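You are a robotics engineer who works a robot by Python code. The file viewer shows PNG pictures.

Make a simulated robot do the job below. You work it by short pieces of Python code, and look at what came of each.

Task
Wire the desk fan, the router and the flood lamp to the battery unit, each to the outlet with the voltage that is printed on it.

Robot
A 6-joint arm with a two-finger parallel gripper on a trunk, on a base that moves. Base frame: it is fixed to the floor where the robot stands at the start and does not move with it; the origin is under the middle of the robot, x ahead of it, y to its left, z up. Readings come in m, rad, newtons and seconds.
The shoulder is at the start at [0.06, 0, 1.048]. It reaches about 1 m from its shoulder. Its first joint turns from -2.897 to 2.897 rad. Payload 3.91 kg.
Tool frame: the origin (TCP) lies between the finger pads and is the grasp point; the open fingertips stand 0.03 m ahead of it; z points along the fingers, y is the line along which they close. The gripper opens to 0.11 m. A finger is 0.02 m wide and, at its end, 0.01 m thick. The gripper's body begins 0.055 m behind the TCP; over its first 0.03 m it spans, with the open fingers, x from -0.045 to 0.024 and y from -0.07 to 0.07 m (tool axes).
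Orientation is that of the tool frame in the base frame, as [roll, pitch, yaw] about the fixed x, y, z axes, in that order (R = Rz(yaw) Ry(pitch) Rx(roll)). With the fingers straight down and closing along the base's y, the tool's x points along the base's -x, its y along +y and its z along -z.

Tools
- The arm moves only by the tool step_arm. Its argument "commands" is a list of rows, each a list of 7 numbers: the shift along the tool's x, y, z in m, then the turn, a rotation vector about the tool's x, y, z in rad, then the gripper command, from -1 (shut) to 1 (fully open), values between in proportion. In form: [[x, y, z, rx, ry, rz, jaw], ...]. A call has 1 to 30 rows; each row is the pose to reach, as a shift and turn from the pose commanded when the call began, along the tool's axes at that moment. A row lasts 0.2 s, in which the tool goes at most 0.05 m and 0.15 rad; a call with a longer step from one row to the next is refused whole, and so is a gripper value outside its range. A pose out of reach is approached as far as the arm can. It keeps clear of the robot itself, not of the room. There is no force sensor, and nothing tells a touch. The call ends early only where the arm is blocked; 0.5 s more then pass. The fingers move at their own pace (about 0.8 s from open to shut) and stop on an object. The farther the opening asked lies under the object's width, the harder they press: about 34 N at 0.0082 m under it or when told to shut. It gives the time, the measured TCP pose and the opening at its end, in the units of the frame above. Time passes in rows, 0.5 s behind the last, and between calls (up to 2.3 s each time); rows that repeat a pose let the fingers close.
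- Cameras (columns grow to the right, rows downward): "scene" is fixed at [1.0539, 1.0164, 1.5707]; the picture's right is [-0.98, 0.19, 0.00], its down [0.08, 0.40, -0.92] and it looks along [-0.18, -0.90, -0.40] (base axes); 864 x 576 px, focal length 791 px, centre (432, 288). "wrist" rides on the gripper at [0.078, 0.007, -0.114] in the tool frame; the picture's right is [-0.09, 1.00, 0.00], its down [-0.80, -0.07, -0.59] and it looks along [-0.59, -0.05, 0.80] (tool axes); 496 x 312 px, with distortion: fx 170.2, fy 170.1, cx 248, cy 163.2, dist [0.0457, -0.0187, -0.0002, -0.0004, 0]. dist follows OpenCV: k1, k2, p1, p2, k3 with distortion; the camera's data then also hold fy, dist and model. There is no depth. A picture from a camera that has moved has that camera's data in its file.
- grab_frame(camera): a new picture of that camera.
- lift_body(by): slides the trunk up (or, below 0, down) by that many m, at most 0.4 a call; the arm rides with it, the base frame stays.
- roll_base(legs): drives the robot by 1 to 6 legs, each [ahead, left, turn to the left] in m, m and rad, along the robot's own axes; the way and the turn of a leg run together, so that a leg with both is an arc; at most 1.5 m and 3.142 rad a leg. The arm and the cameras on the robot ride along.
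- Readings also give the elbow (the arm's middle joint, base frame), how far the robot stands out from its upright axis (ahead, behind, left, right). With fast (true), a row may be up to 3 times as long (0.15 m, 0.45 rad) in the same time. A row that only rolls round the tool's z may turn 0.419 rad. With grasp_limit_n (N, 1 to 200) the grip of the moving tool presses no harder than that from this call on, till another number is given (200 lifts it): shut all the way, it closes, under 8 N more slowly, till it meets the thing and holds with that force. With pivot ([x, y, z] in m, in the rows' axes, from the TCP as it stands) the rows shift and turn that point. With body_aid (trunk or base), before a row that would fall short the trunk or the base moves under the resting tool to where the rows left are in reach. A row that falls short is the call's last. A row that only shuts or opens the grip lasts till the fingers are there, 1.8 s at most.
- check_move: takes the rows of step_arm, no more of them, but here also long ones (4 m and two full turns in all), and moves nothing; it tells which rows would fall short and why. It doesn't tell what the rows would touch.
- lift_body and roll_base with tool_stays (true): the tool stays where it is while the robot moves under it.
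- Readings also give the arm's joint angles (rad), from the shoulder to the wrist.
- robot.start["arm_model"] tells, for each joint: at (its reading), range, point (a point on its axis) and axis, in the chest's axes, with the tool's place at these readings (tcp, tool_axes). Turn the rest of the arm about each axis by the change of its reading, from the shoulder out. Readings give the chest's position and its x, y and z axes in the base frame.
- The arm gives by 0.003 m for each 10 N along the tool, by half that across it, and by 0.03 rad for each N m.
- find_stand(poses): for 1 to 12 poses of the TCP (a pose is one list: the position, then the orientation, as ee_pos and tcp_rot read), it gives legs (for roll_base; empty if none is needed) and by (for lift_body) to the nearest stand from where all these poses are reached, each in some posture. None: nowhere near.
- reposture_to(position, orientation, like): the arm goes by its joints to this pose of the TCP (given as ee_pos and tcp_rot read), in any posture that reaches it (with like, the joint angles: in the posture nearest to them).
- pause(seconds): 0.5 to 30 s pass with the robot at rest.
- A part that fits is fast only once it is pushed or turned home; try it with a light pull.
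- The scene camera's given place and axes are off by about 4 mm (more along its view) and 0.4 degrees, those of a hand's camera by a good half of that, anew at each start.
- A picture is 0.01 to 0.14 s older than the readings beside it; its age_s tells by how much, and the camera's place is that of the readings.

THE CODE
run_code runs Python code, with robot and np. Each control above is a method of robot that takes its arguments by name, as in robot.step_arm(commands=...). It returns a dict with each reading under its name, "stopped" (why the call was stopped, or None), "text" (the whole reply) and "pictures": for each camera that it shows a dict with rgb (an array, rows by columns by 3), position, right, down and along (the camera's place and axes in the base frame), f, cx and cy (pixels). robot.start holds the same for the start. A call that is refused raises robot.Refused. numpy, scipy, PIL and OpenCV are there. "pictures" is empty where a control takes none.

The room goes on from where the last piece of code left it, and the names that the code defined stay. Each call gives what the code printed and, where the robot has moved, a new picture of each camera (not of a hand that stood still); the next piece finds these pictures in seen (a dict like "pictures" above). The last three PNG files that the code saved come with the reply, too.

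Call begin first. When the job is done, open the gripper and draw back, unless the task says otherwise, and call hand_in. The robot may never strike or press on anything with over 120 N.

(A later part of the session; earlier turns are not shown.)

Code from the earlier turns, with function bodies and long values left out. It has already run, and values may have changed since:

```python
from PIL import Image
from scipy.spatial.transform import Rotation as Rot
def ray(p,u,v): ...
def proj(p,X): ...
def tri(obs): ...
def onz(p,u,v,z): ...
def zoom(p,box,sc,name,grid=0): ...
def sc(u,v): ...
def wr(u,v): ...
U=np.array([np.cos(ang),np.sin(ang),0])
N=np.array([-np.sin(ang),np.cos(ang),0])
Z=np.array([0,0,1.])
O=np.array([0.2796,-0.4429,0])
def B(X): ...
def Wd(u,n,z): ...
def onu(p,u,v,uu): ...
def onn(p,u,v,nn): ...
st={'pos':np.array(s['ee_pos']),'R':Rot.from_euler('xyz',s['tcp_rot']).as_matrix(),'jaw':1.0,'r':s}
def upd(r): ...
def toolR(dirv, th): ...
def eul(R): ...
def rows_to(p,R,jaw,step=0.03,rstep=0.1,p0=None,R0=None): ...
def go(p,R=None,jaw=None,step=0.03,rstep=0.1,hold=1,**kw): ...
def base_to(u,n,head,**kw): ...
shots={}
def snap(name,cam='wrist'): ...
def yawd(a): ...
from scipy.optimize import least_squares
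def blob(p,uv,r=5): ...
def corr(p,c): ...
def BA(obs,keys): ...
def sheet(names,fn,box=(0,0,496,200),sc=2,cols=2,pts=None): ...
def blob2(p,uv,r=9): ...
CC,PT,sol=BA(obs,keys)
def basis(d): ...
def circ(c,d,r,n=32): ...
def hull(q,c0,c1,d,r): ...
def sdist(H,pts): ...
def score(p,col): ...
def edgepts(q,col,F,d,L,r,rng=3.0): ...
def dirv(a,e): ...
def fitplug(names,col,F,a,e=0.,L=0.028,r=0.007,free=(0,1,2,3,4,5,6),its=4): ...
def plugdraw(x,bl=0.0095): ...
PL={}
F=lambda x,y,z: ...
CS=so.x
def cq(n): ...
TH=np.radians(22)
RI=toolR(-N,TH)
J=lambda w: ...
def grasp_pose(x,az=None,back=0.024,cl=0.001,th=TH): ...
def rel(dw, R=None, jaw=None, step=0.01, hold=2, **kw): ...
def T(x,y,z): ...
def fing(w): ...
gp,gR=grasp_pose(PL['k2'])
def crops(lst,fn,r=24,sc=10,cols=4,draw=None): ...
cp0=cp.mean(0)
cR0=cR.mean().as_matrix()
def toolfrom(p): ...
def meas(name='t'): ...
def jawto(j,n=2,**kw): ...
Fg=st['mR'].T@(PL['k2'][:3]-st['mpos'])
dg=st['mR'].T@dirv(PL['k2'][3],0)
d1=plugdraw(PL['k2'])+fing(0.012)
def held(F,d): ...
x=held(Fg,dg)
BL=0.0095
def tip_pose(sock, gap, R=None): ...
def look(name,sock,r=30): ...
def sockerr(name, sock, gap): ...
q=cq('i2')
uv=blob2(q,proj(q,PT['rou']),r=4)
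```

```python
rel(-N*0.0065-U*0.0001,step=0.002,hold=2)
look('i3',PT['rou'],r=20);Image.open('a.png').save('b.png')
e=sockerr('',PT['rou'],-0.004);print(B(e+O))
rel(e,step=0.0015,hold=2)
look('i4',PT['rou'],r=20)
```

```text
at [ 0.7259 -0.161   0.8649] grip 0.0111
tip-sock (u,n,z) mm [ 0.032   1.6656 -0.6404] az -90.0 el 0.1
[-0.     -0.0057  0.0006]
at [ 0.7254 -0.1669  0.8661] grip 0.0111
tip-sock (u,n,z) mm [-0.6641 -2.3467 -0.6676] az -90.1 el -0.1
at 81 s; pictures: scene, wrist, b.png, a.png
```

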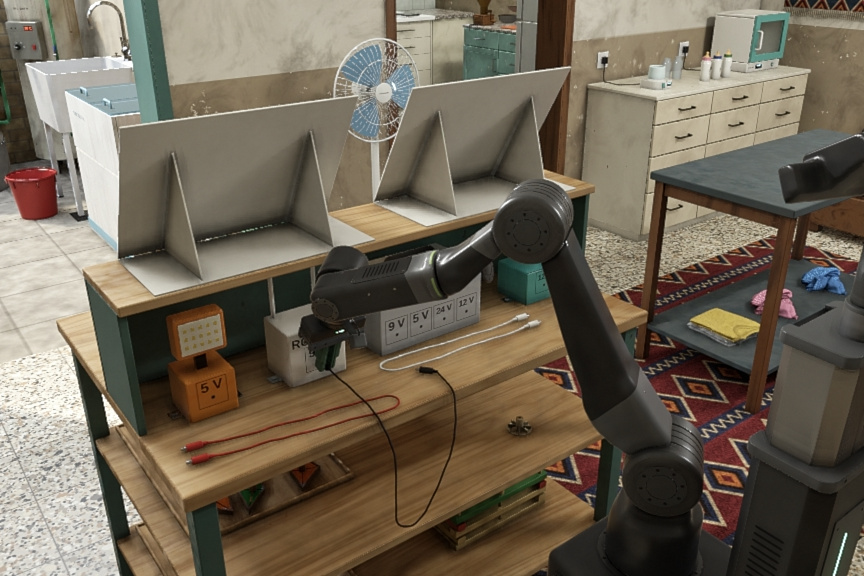

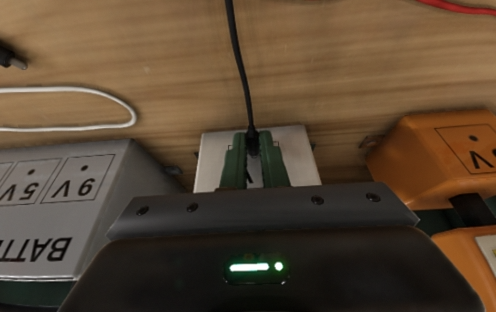

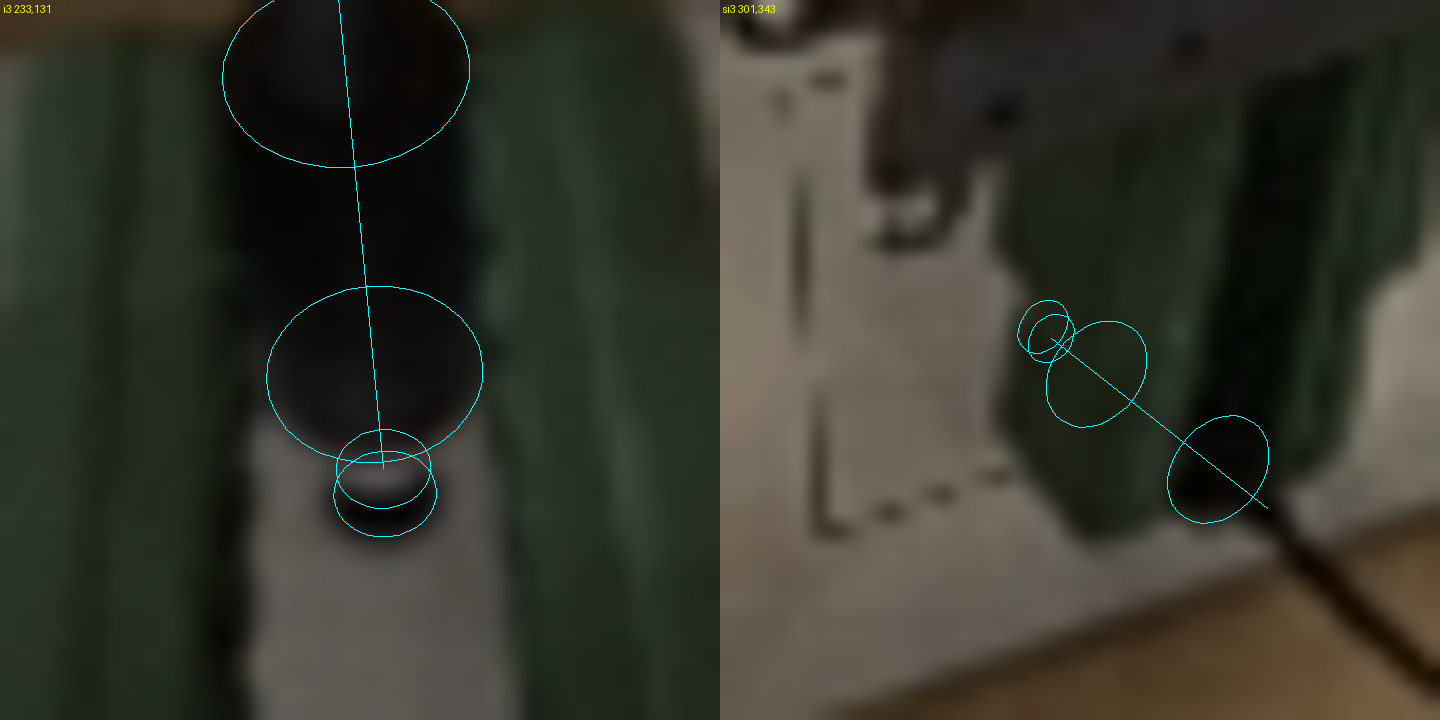

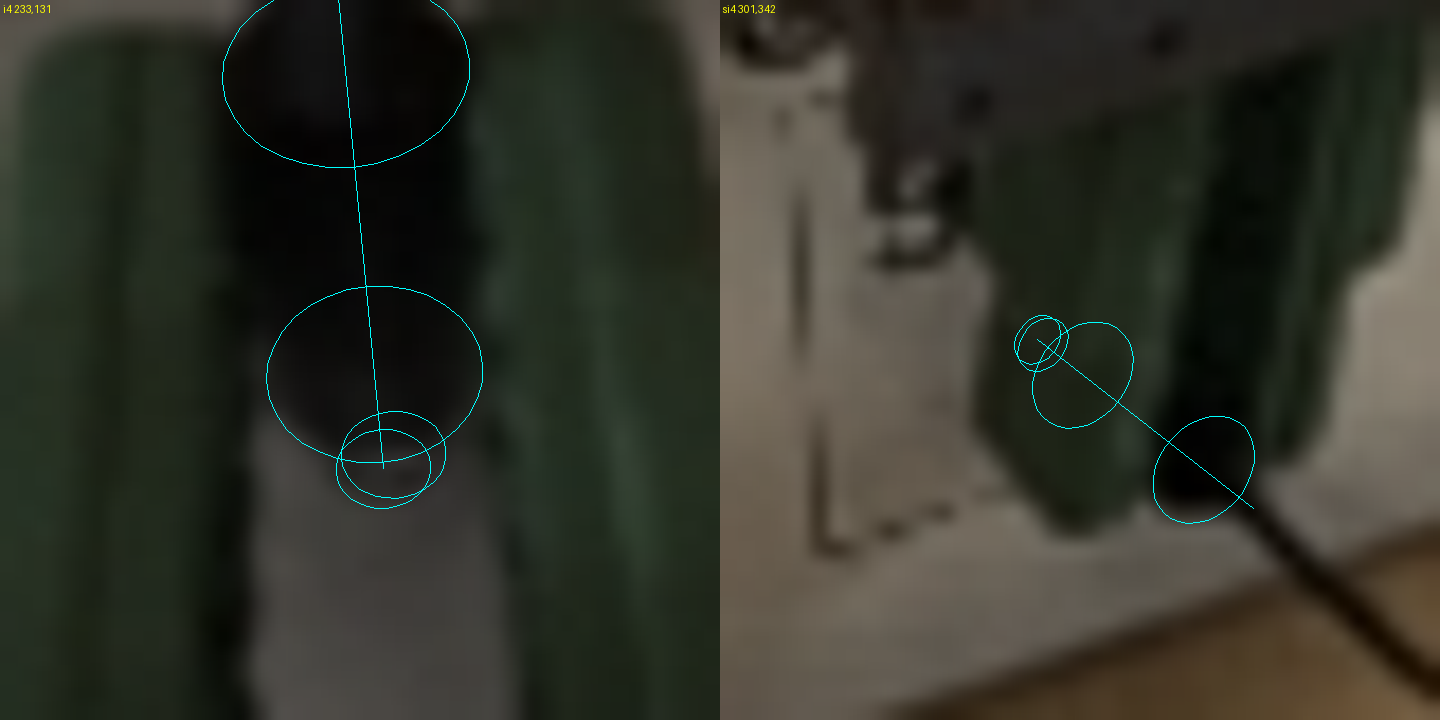

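```python
def refine(name,ks):
    q=cq(name);ob=[(k,blob2(q,proj(q,PT[k]),r=6)) for k in ks]
    def f(c):
        qq=dict(q);qq['position']=q['position']+c[:3];R=Rot.from_rotvec(c[3:]).as_matrix()
        for a in('right','down','along'): qq[a]=R@q[a]
        return np.concatenate([(proj(qq,PT[k])-uv)/0.25 for k,uv in ob]+[c[:3]/0.0008,c[3:]/0.0012])
    so=least_squares(f,np.zeros(6),x_scale=1e-3,loss='soft_l1');p=shots[name]
    tip=p['tp']+p['tR']@(Fg+dg*BL);tip=q['position']+so.x[:3]+Rot.from_rotvec(so.x[3:]).apply(tip-q['position'])
    return tip
ks=['b9','b5','lamp']
for n in ['i1','i2','i3','i4']: print(n,(B(refine(n,ks))-B(PT['rou']))*1000)
for i in range(3):
    rel(-N*0.003,step=0.001,hold=2);meas(f'i{5+i}')
    print((B(T(*(Fg+dg*BL)))-B(PT['rou']))*1000,(B(refine(f'i{5+i}',ks))-B(PT['rou']))*1000,np.degrees(held(Fg,dg)[3:5]))
look('i8',PT['rou'],r=20)
```

```text
i1 [-1.5288 19.3754  0.1249]
i2 [ 0.091   7.4138 -0.473 ]
i3 [-0.0938  1.9125 -0.6008]
i4 [ 0.2473 -3.1707  0.0621]
at [ 0.7258 -0.1683  0.8668] grip 0.0111
[ 0.2829 -4.323   0.4536] [ 0.0187 -4.9764  0.1244] [-90.0465  -0.217 ]
at [ 0.7258 -0.1686  0.8655] grip 0.0111
[ 1.3488 -6.1367  0.2192] [ 0.4034 -6.7403  0.0454] [-90.1072  -0.5832]
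at [ 0.7264 -0.1728  0.8663] grip 0.0111
[ 0.4083 -9.4812 -0.2607] [  0.0531 -10.5139  -0.0908] [-90.03    -0.3803]
tip-sock (u,n,z) mm [ 0.4083 -9.4812 -0.2607] az -90.0 el -0.4
at 85 s; pictures: scene, wrist, a.png
```

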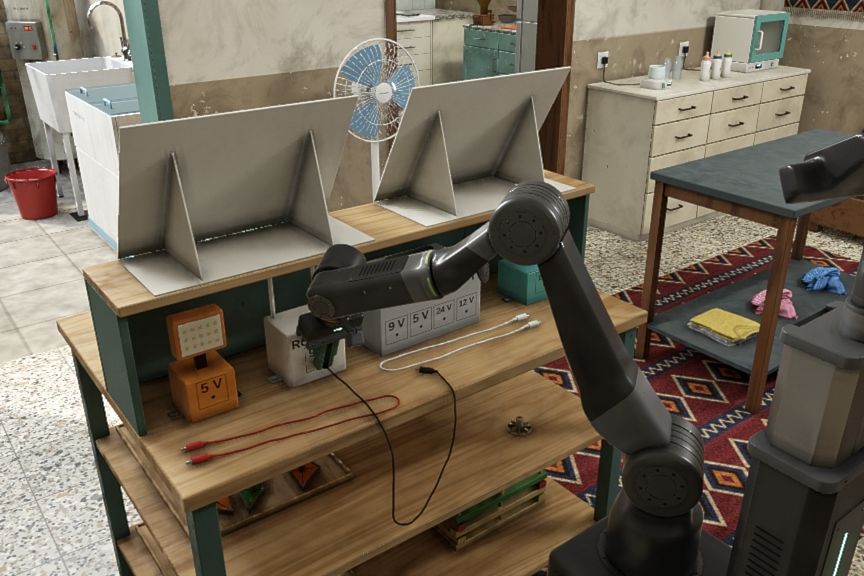

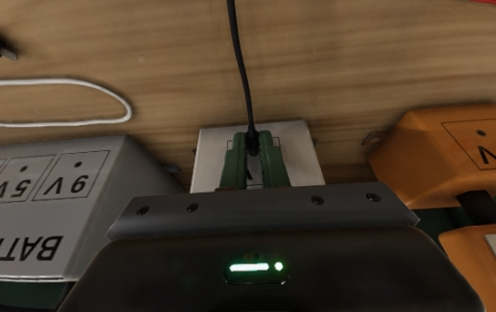

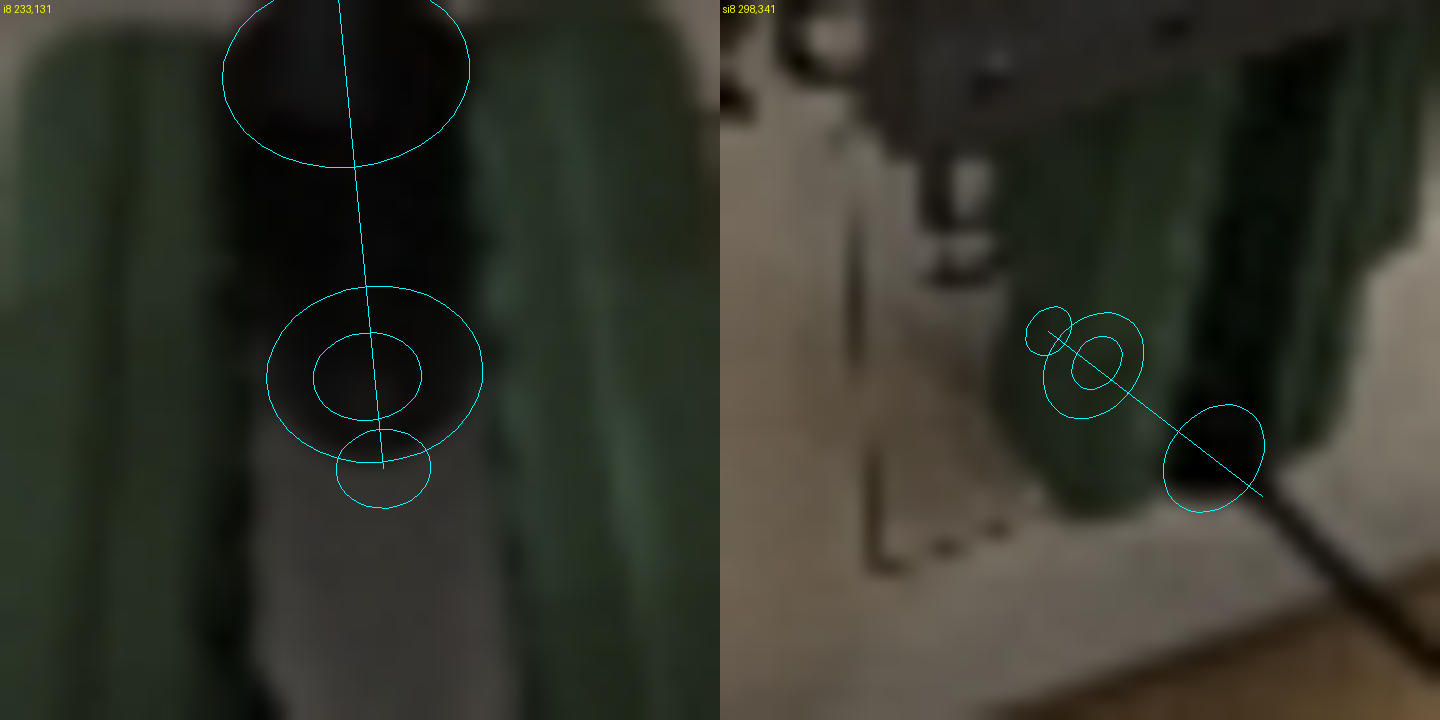

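```python
def rep(sock,ks,name='t'):
    meas(name);a=(B(T(*(Fg+dg*BL)))-B(sock))*1000;b=(B(refine(name,ks))-B(sock))*1000
    print('   ',a.round(1),b.round(1),'el %.2f'%np.degrees(held(Fg,dg)[4]));return b
for d in [-0.002,0.0045,0.001,-0.004,0.0025]:
    rel(N*d,step=0.001,hold=2);rep(PT['rou'],ks)
```

```text
at [ 0.7263 -0.173   0.8663] grip 0.0111
    [ -0.9 -10.1  -0.1] [ -0.2 -10.5  -0.1] el -0.60
at [ 0.7263 -0.1728  0.8661] grip 0.0111
    [  0.  -11.2   1. ] [  0.1 -10.6  -0.1] el -0.20
at [ 0.7262 -0.1726  0.8659] grip 0.0111
    [  0.8 -10.7  -0.6] [  0.1 -10.6  -0.1] el 0.21
at [ 0.7263 -0.1729  0.8661] grip 0.0111
    [  0.9 -10.   -0.7] [  0.2 -10.6  -0.1] el -0.34
at [ 0.7263 -0.1728  0.8661] grip 0.0111
    [-0.1 -9.3  0.5] [  0.  -10.6  -0.1] el -0.02
at 90 s; pictures: scene, wrist
```

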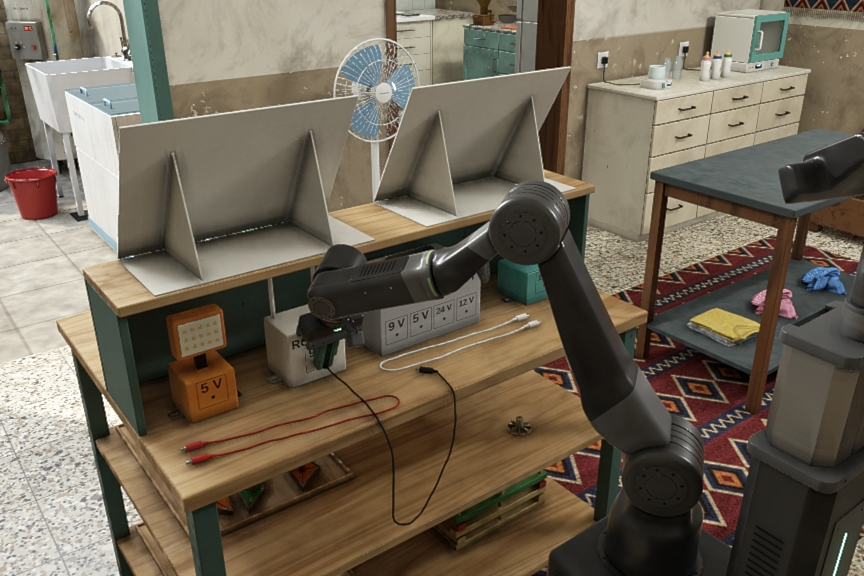

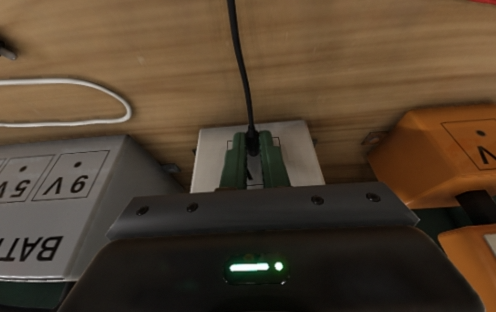

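```python
jawto(J(0.03),3)
rel(0.05*Z+0.025*N,step=0.012);meas('c1')
go(Wd(0.62,-0.10,0.90),RI,hold=2);meas('c2')
go(Wd(0.53,-0.10,0.89),toolR(yawd(-15),np.radians(15)),hold=2);meas('c3')
go(Wd(0.60,-0.08,0.89),toolR(yawd(60),TH),hold=2);meas('c4');snap('sc4','scene')
sheet(['c1','c2','c3','c4'],'a.png')
```

```text
grip 0.0302
at [ 0.7258 -0.1498  0.917 ] grip 0.0302
at [ 0.6206 -0.1019  0.8993] err 0.0021 0.0068 grip 0.0302 q [-0.503, 0.408, 0.0, 1.536, -0.218, 0.888, 0.623]
at [ 0.529  -0.0989  0.8914] err 0.0021 0.0028 grip 0.0302 q [-0.326, 0.414, 0.0, 1.518, -0.166, 1.018, 0.67]
at [ 0.5993 -0.079   0.8914] err 0.0018 0.0053 grip 0.0302 q [-0.309, 0.391, 0.0, 1.489, 0.304, 1.005, -0.857]
at 99 s; pictures: scene, wrist, a.png
```

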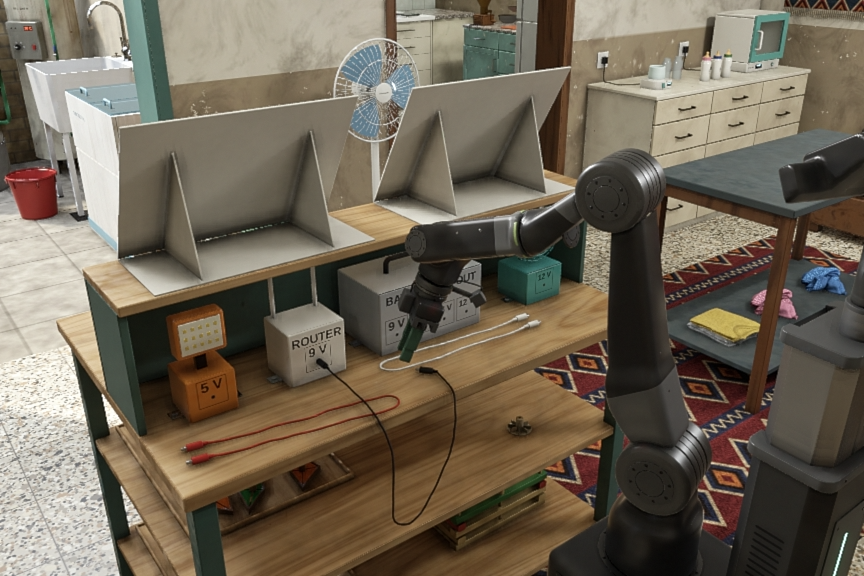

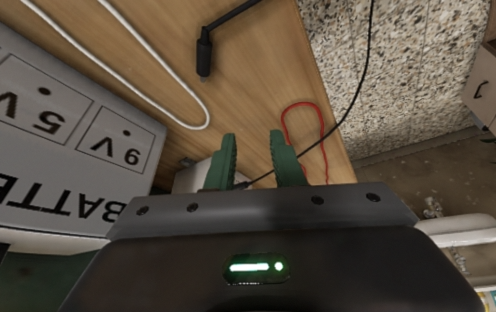

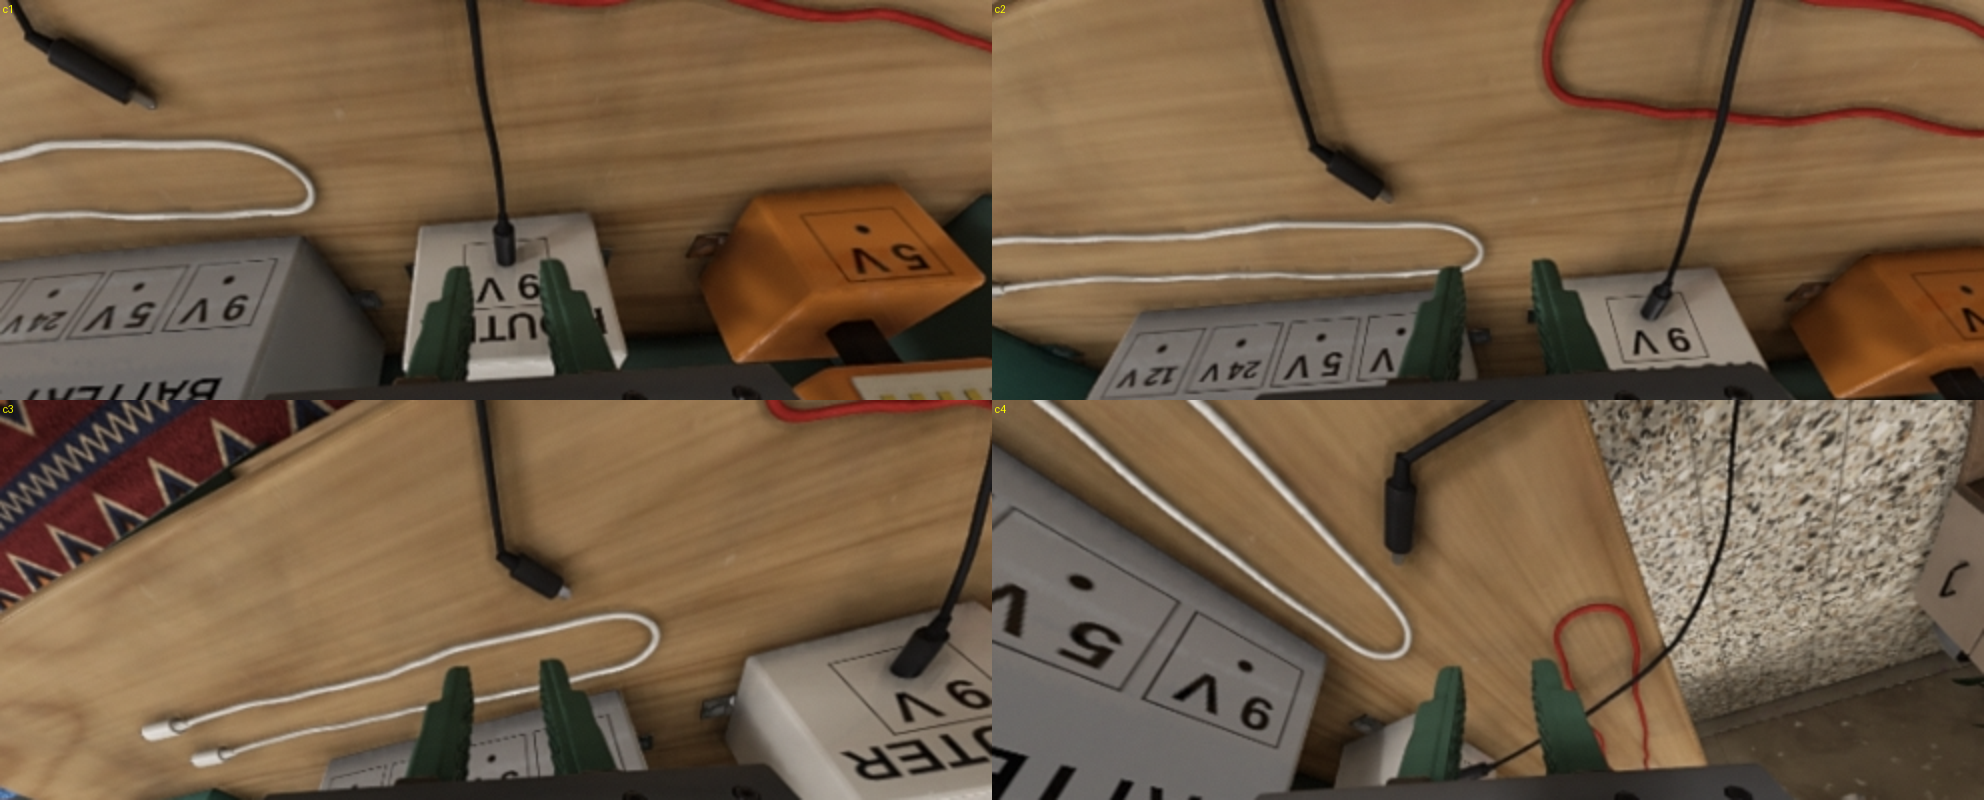

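```python
Fp,r1=tri([(cq('c1'),130/2,92/2),(cq('c2'),(1378-992)/2,188/2),(cq('c3'),557/2,186/2),(cq('c4'),(1398-992)/2,143/2)])
Rp,r2=tri([(cq('c1'),55/2,52/2),(cq('c2'),(1333-992)/2,163/2),(cq('c3'),517/2,165/2),(cq('c4'),(1401-992)/2,87/2)])
print(B(Fp),r1,B(Rp),r2)
d=Fp-Rp;d/=np.linalg.norm(d)
x=fitplug(['c1','c2','c3','c4'],'k',Fp,np.arctan2(d@N,d@U),np.arcsin(d[2]),L=.0247,r=.0061,free=(0,1,2,3,4))
PL['k1']=x
crops([(n,x[:3]-0.01*d) for n in ['c1','c2','c3','c4','sc4']],'a.png',r=24,sc=8,cols=5,draw=plugdraw(x))
```

```text
[ 0.5593 -0.1035  0.8045] [0.0009, 0.0008, 0.0015, 0.0012] [ 0.5435 -0.0846  0.8068] [0.0005, 0.0006, 0.0009, 0.001]
k front [ 0.5585 -0.1039  0.8043] az -50.2 el 0.3 L 0.0247 r 0.0061 res 0.40 [42, 38, 44, 45]
at 99 s; pictures: a.png
```

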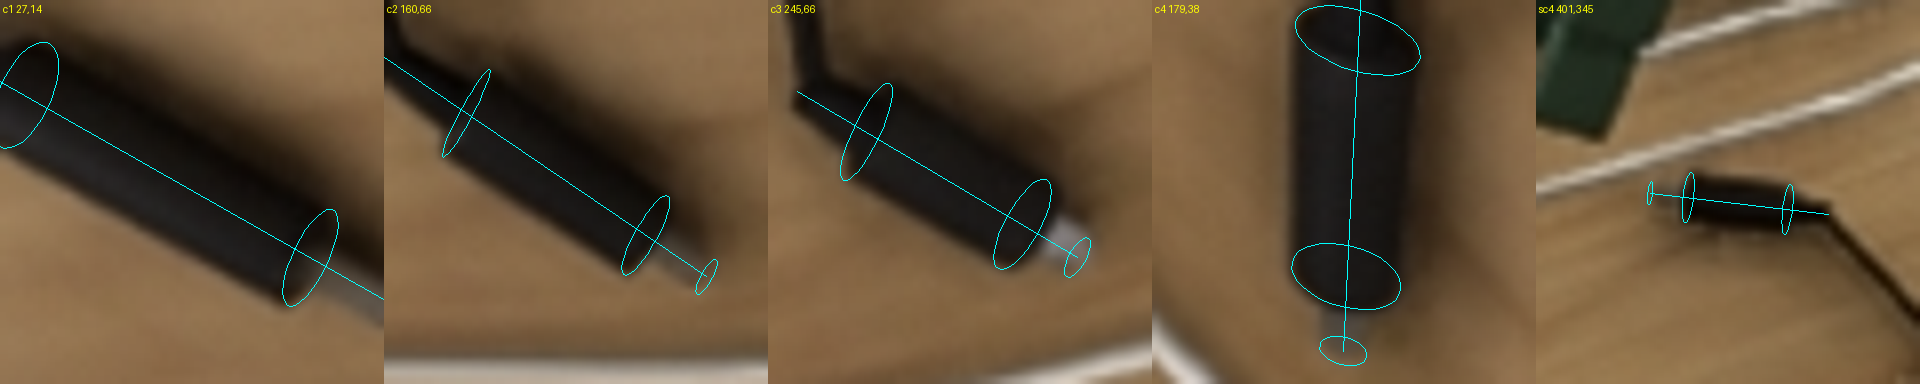

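```python
def cq(n):
    p=shots[n]
    if 'ref' in p: return p['ref']
    return corr(p,CC if 'dist' in p else CS)
def refshot(name,ks,quiet=False):
    p=shots[name];p.pop('ref',None);q=cq(name);ob=[]
    for k in ks:
        uv=proj(q,PT[k])
        if (PT[k]-q['position'])@q['along']<0.03 or not(12<uv[0]<484 and 12<uv[1]<176): continue
        try: b=blob2(q,uv,r=9 if np.linalg.norm(PT[k]-q['position'])<0.15 else 6)
        except Exception: continue
        if np.linalg.norm(b-uv)<3.5: ob.append((k,b))
    def mk(c):
        qq=dict(q);qq['position']=q['position']+c[:3];R=Rot.from_rotvec(c[3:]).as_matrix()
        for a in('right','down','along'): qq[a]=R@q[a]
        return qq
    f=lambda c:np.concatenate([(proj(mk(c),PT[k])-uv)/0.25 for k,uv in ob]+[c[:3]/0.0008,c[3:]/0.0012])
    so=least_squares(f,np.zeros(6),x_scale=1e-3,loss='soft_l1');c=so.x;p['ref']=mk(c)
    R=Rot.from_rotvec(c[3:]).as_matrix();tp,tR=toolfrom(p)
    p['tp']=q['position']+c[:3]+R@(tp-q['position']);p['tR']=R@tR
    if not quiet: print(name,'ref',[k for k,_ in ob],(c*1000).round(1),'res',np.abs(so.fun[:-6]*.25).max().round(2) if ob else None)
    return p
def mref(name,ks,quiet=False):
    meas(name);p=refshot(name,ks,quiet);st['mpos'],st['mR']=p['tp'].copy(),p['tR'].copy()
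refshot('c1',['b9','b5','b24','lamp']);refshot('c2',['b9','b5','b24','b12','lamp']);refshot('c3',['b5']);refshot('c4',['b9','b5'])
x=fitplug(['c1','c2','c3','c4'],'k',x[:3],x[3],0,L=.0247,r=.0061,free=(0,1,2,3,4))
gp,gR=grasp_pose(x)
go(gp+0.02*Z,gR,step=0.015,hold=3);mref('g1',['b9','b5','b24'])
x[2]=0.8058;x[4]=0
x=fitplug(['c1','c2','c3','c4','g1'],'k',x[:3],x[3],0,L=.0247,r=.0061,free=(0,1,3));PL['k1']=x
gp,gR=grasp_pose(x)
go(gp+0.002*Z,gR,step=0.006,hold=2);mref('g2',['b9','b5','b24']);snap('s2','scene');print(B(st['mpos']),B(gp))
crops([('g2',x[:3]),('s2',x[:3])],'a.png',r=35,sc=10,cols=2,draw=plugdraw(x)+fing(0.03))
```

```text
c1 ref ['b9', 'b5', 'b24', 'lamp'] [ 0.7 -1.  -0.5 -0.  -0.2 -1.1] res 0.36
c2 ref ['b9', 'b5', 'b24', 'b12'] [ 0.1  0.4  1.  -0.3  0.1 -0.2] res 0.37
c3 ref [] [0. 0. 0. 0. 0. 0.] res None
c4 ref ['b9', 'b5'] [-0.6  0.5  0.9 -0.1  0.1 -0. ] res 0.42
k front [ 0.5586 -0.1041  0.8044] az -50.4 el -0.1 L 0.0247 r 0.0061 res 0.29 [44, 36, 44, 45]
at [ 0.5403 -0.0847  0.8529] err 0.0019 0.0103 grip 0.0302 q [-0.223, 0.396, 0.0, 1.616, 0.248, 0.813, -0.606]
g1 ref ['b24'] [-0.5 -0.1 -0.1  0.   0.1 -0.2] res 0.02
k front [ 0.5588 -0.1034  0.8058] az -50.0 el 0.0 L 0.0247 r 0.0061 res 0.61 [48, 38, 44, 45, 43]
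at [ 0.5435 -0.0836  0.8349] err 0.0014 0.0042 grip 0.0302 q [-0.229, 0.426, 0.0, 1.635, 0.248, 0.77, -0.611]
g2 ref [] [0. 0. 0. 0. 0. 0.] res None
[ 0.5425 -0.0836  0.834 ] [ 0.5422 -0.0835  0.8324]
at 103 s; pictures: scene, wrist, a.png
```

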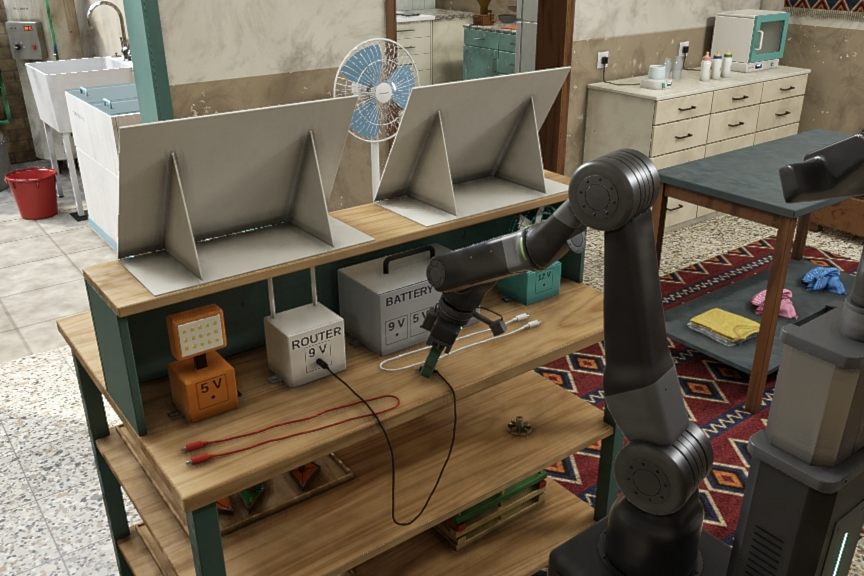

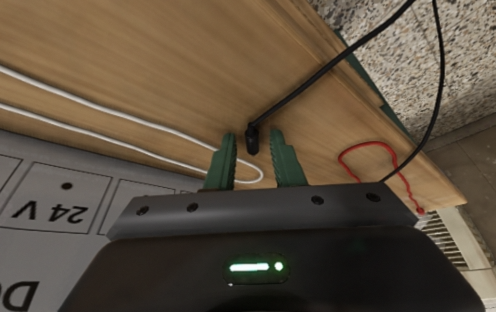

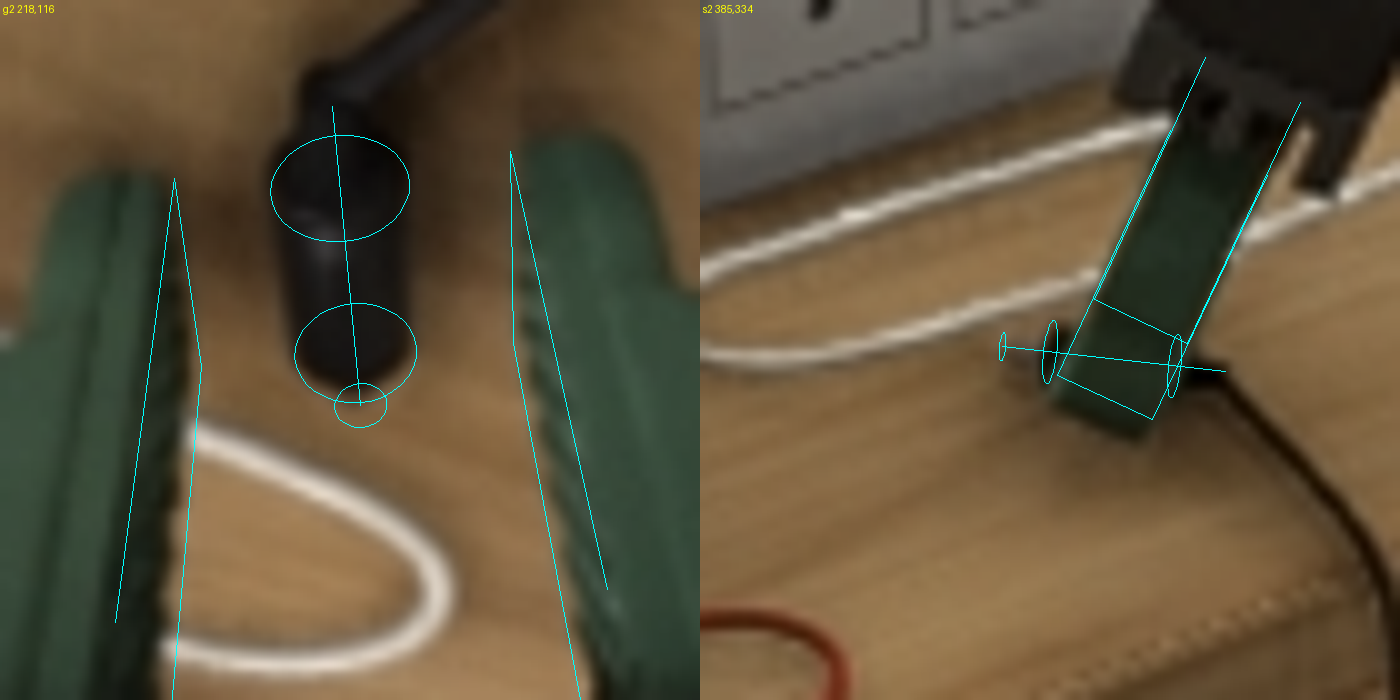

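```python
x=fitplug(['c1','c2','c3','c4','g1'],'k',x[:3],x[3],0,L=.0247,r=.0061,free=(0,1,2,3))
rel(-0.002*Z,step=0.002,hold=1)
def close_on(x,ks):
    global Fg,dg
    ps=[st['mpos'].copy()];jawto(-1,4);ps.append(st['mpos'].copy());mref('g3',ks);ps+=[st['mpos'].copy()]*(3 if ks else 1)
    pm=np.mean(ps,0);print('grasp at',B(pm))
    Fg=st['mR'].T@(x[:3]-pm);dg=st['mR'].T@dirv(x[3],x[4]);print(Fg,dg);Fg[1]=0;dg[1]=0;dg/=np.linalg.norm(dg)
close_on(x,['b24'])
rel(0.035*Z)
go(tip_pose(PT['b9'],0.035),RI,step=0.012,rstep=0.08);meas()
go(tip_pose(PT['b9'],0.014),RI,step=0.008,hold=3)
def look(name,sock,ks,r=22):
    mref(name,ks);snap('s'+name,'scene');x=held(Fg,dg);tip=T(*(Fg+dg*BL))
    print('tip-sock (u,n,z) mm',((B(tip)-B(sock))*1000).round(1),'az %.1f el %.1f'%(np.degrees(x[3]),np.degrees(x[4])))
    crops([(name,x[:3]),('s'+name,x[:3])],'a.png',r=r,sc=360//r,cols=2,draw=plugdraw(x)+[circ(sock,N,0.003)])
look('j1',PT['b9'],['b9','b24','b12','lamp'])
```

```text
k front [ 0.5585 -0.1041  0.8043] az -50.4 el 0.0 L 0.0247 r 0.0061 res 0.20 [44, 36, 44, 45, 44]
at [ 0.5429 -0.0821  0.8321] grip 0.0302
grip 0.0116
g3 ref [] [0. 0. 0. 0. 0. 0.] res None
grasp at [ 0.5428 -0.0833  0.8324]
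[-0.0137 -0.0014  0.0358] [-0.9276 -0.005   0.3735]
at [ 0.5424 -0.0826  0.8689] grip 0.0116
at [ 0.5471 -0.1298  0.8642] err 0.0027 0.0020 grip 0.0116 q [-0.33, 0.463, 0.0, 1.564, -0.168, 0.775, 0.438]
at [ 0.5462 -0.1477  0.8669] err 0.0015 0.0032 grip 0.0116 q [-0.318, 0.496, 0.0, 1.504, -0.157, 0.799, 0.415]
j1 ref ['b9', 'b24', 'b12'] [-0.4  0.2  0.4 -0.1  0.1 -0.1] res 0.19
tip-sock (u,n,z) mm [ 0.5 15.3  1. ] az -90.2 el 0.1
at 110 s; pictures: scene, wrist, a.png
```

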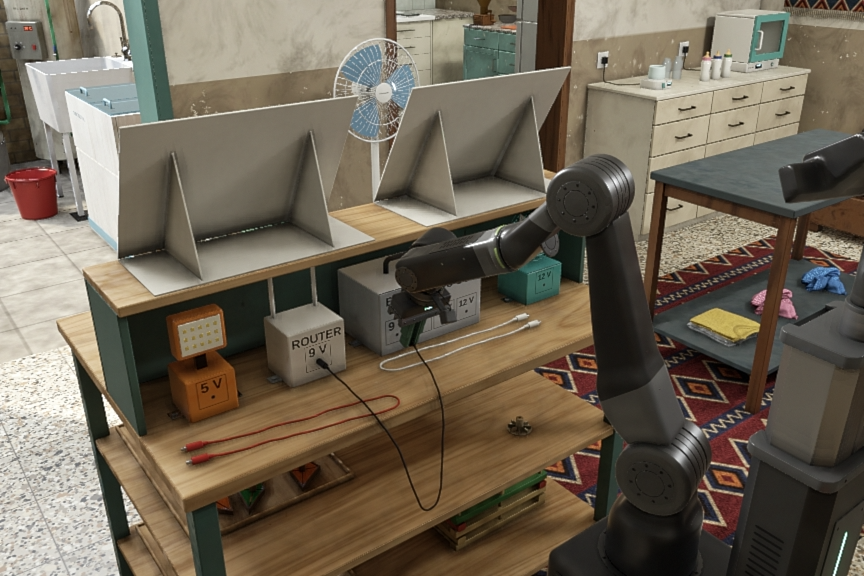

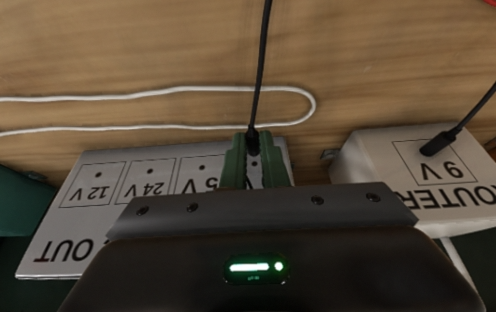

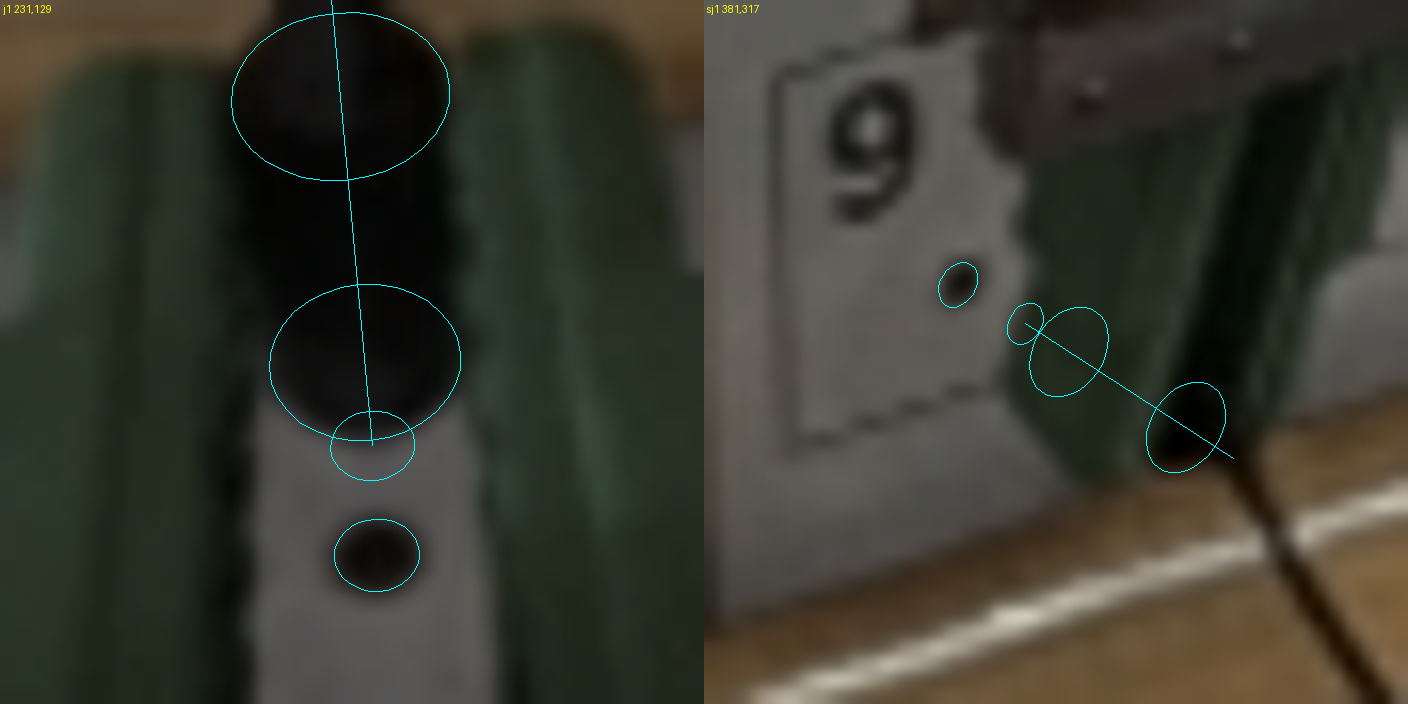

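```python
def tiperr(sock): return B(T(*(Fg+dg*BL)))-B(sock)
def toW(v): return v[0]*U+v[1]*N+v[2]*Z
def approach(sock,ks,gaps=(0.006,0.002),dz=0):
    for g in gaps:
        e=tiperr(sock);rel(toW(np.array([0,g,dz])-e),step=0.003,hold=2);mref('t',ks,True);print('   tip',(tiperr(sock)*1000).round(1))
def push(sock,ks,ds):
    global lag
    for d in ds:
        n0=tiperr(sock)[1];rel(N*d,step=0.001,hold=2);mref('t',ks,True);e=tiperr(sock);lag+=e[1]-n0-d
        print('   tip',(e*1000).round(1),'lag %.1f'%(lag*1000),'el %.2f'%np.degrees(held(Fg,dg)[4]))
        if lag>0.006: print('too much lag');break
ks=['b24','b12','lamp']
approach(PT['b9'],ks)
look('j2',PT['b9'],ks);Image.open('a.png').save('b.png')
lag=0;push(PT['b9'],ks,[-0.003,-0.003,-0.003,-0.003,-0.003])
look('j3',PT['b9'],ks)
```

```text
at [ 0.5457 -0.1567  0.8654] grip 0.0116
   tip [-1.3  5.1 -0.9]
at [ 0.5465 -0.159   0.8665] grip 0.0116
   tip [1.1 3.1 0.8]
j2 ref ['b24', 'b12'] [-0.4 -0.1 -0.   0.1 -0.1 -0.2] res 0.18
tip-sock (u,n,z) mm [1.1 3.1 0.8] az -90.1 el 0.0
at [ 0.5466 -0.1627  0.8653] grip 0.0116
   tip [ 1.2 -0.1  0.3] lag -0.2 el 0.02
at [ 0.5462 -0.1647  0.8657] grip 0.0116
   tip [-0.5 -2.5  0.8] lag 0.4 el -0.08
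at [ 0.5471 -0.1673  0.8666] grip 0.0116
   tip [-0.6 -4.2  0. ] lag 1.7 el -0.35
at [ 0.5457 -0.1689  0.8666] grip 0.0116
   tip [-0.8 -6.7  0.6] lag 2.2 el -0.62
at [ 0.5467 -0.1719  0.8669] grip 0.0116
   tip [ -0.7 -10.3  -0.1] lag 1.6 el -0.49
j3 ref ['b24', 'b12', 'lamp'] [-0.7 -0.1  0.6 -0.4  0.6  0.1] res 0.18
tip-sock (u,n,z) mm [ -0.7 -10.3  -0.1] az -90.4 el -0.5
at 119 s; pictures: scene, wrist, b.png, a.png
```

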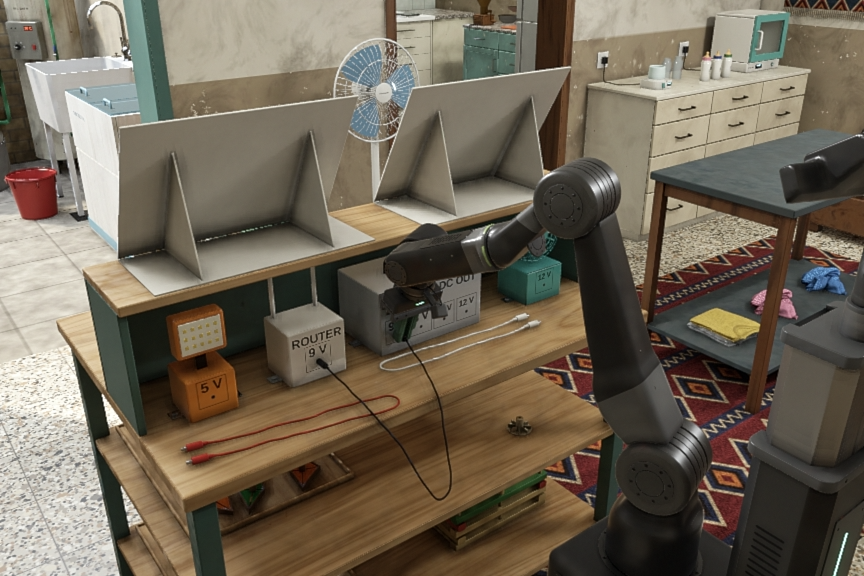

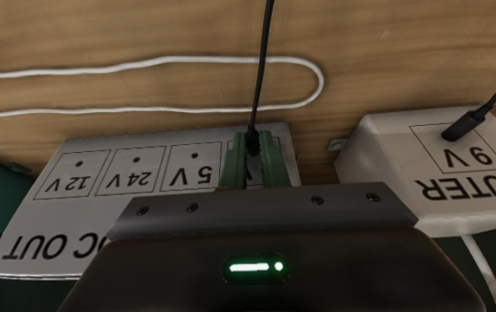

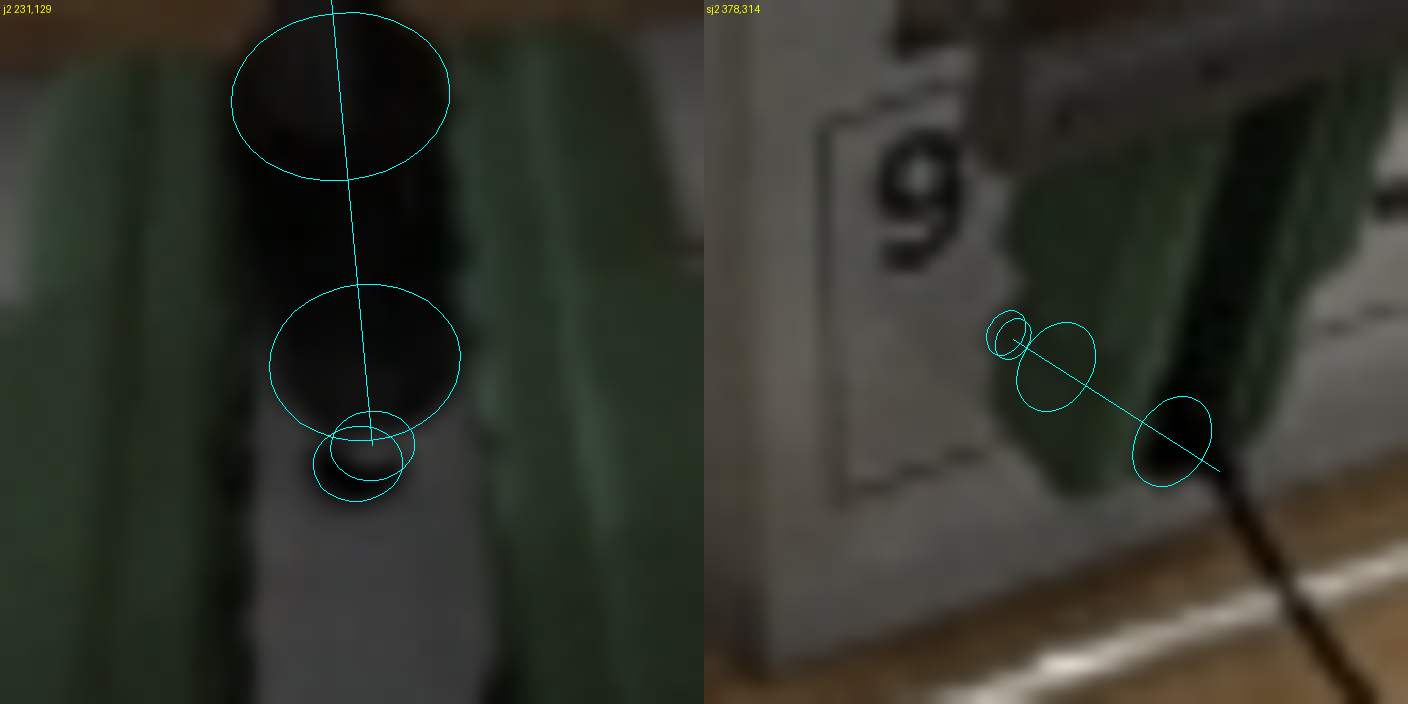

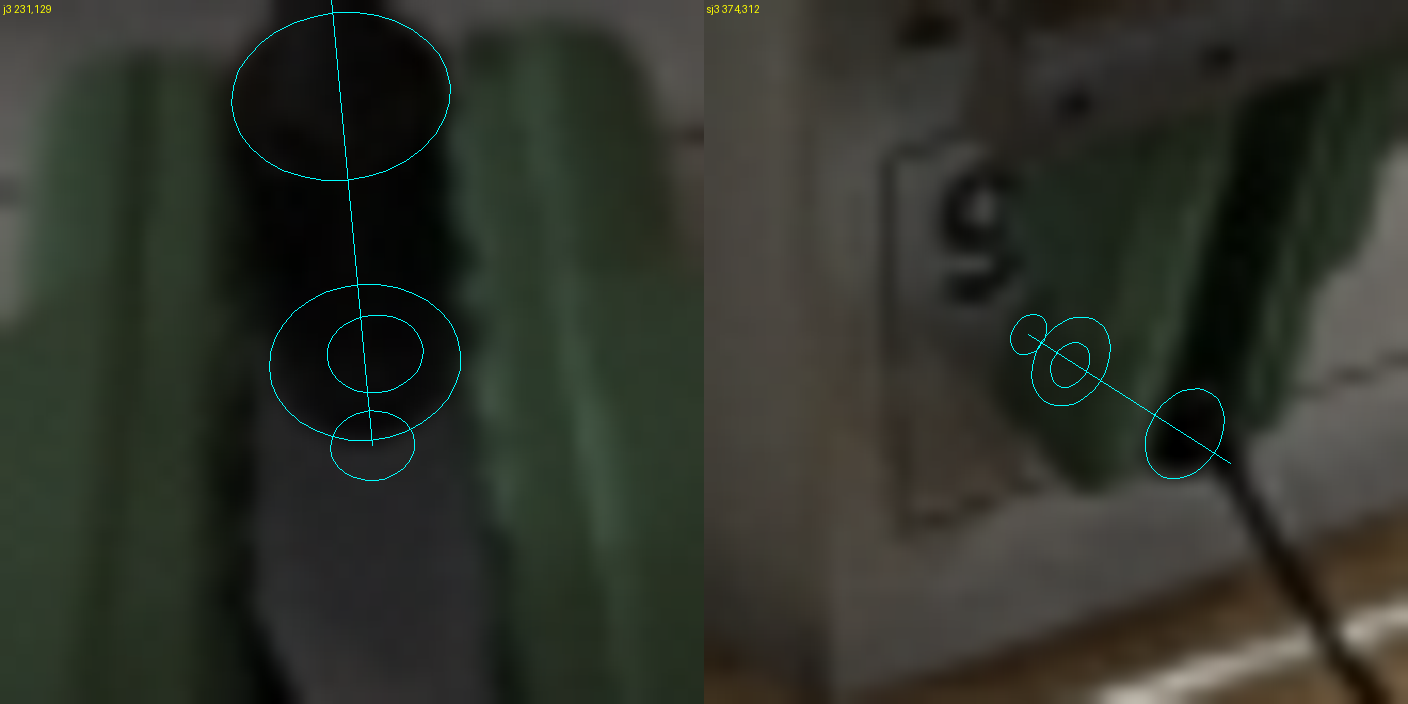

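```python
push(PT['b9'],ks,[-0.003,0.0055,-0.004,0.003])
```

```text
at [ 0.5467 -0.1722  0.8671] grip 0.0116
   tip [ -0.5 -10.    0. ] lag 4.9 el -0.82
at [ 0.5466 -0.1718  0.8667] grip 0.0116
   tip [-0.  -9.6  0.4] lag -0.2 el -0.16
at [ 0.5467 -0.1721  0.8669] grip 0.0116
   tip [ -1.  -10.4  -0.1] lag 3.0 el -0.56
at [ 0.5467 -0.1718  0.8667] grip 0.0116
   tip [-0.4 -9.8  0.3] lag 0.6 el -0.16
at 124 s; pictures: scene, wrist
```

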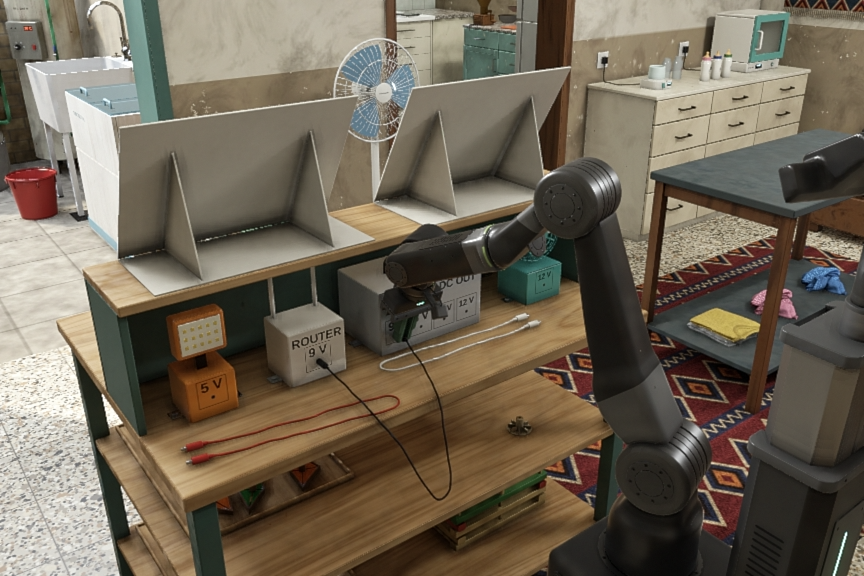

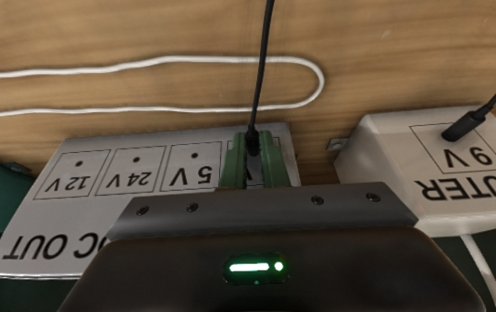

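```python
push(PT['b9'],ks,[0.002,-0.0045,0.003])
jawto(J(0.03),3)
rel(0.05*Z+0.025*N,step=0.012);mref('c5',['b5','b24','b12','lamp'])
go(Wd(0.33,-0.10,0.90),RI,hold=2);mref('c6',['b5','b24','b12','fan'])
go(Wd(0.22,-0.11,0.885),toolR(yawd(-10),np.radians(20)),hold=2);mref('c7',['b24','b12','fan'])
x=PL['w2'];gp,gR=grasp_pose(x)
go(gp+0.05*Z,gR,hold=2);mref('c8',['b12','fan'])
for n in ['w5','w6','w4']: refshot(n,['fan','b12','b24','b5','b9'] if n!='w4' else ['fan','b24','b5','rou'])
for k in ['w2','w1']:
    x=PL[k];PL[k]=fitplug(['c6','c7','c8','w5','w6'],'w',x[:3],x[3],x[4],L=.0243,r=.006,free=(0,1,2,3,4))
sheet(['c5','c6','c7','c8'],'a.png')
crops([(n,PL['w2'][:3]+0.012*U) for n in ['c6','c7','c8','w5','w6']],'b.png',r=24,sc=8,cols=5,draw=plugdraw(PL['w2'])+plugdraw(PL['w1']))
```

```text
at [ 0.5466 -0.1717  0.8666] grip 0.0116
   tip [-0.3 -9.7  0.4] lag -1.3 el 0.05
at [ 0.5467 -0.1721  0.8669] grip 0.0116
   tip [ -0.6 -10.2  -0.2] lag 2.7 el -0.55
at [ 0.5467 -0.1718  0.8667] grip 0.0116
   tip [-0.  -9.5  0.3] lag 0.4 el -0.16
grip 0.0297
at [ 0.548  -0.1458  0.9152] grip 0.0297
c5 ref ['b5', 'b24', 'b12'] [-0.3  0.6  0.2  0.1 -0.  -0.5] res 0.25
at [ 0.3293 -0.1014  0.9014] err 0.0021 0.0078 grip 0.0297 q [0.152, 0.374, 0.0, 1.524, 0.068, 0.878, -0.185]
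c6 ref ['b5', 'b24', 'fan'] [ 0.4 -0.1 -0.3  0.1 -0.1  0.1] res 0.05
at [ 0.2214 -0.1107  0.8846] err 0.0016 0.0039 grip 0.0297 q [0.344, 0.499, 0.0, 1.388, 0.063, 0.927, -0.19]
c7 ref ['b24', 'b12', 'fan'] [-1.6  0.8  0.3  0.5 -0.8 -1.7] res 1.66
at [ 0.2648 -0.1134  0.8812] err 0.0023 0.0063 grip 0.0297 q [0.113, 0.585, 0.0, 1.368, -0.415, 1.208, 1.63]
c8 ref [] [0. 0. 0. 0. 0. 0.] res None
w5 ref ['fan', 'b12', 'b24', 'b5', 'b9'] [ 0.3  0.  -0.1  0.3 -0.9 -0.2] res 2.53
w6 ref ['fan', 'b12', 'b24'] [ 0.3  0.  -0.2  0.   0.1  0.1] res 0.16
w4 ref ['b24', 'b5'] [ 0.1 -0.  -0.1  0.  -0.   0. ] res 0.04
w front [ 0.237  -0.112   0.8053] az 178.0 el -2.7 L 0.0243 r 0.0060 res 0.31 [44, 45, 43, 46, 44]
w front [ 0.2348 -0.1516  0.8055] az 178.9 el -4.4 L 0.0243 r 0.0060 res 0.30 [44, 44, 43, 44, 44]
at 138 s; pictures: scene, wrist, a.png, b.png
```

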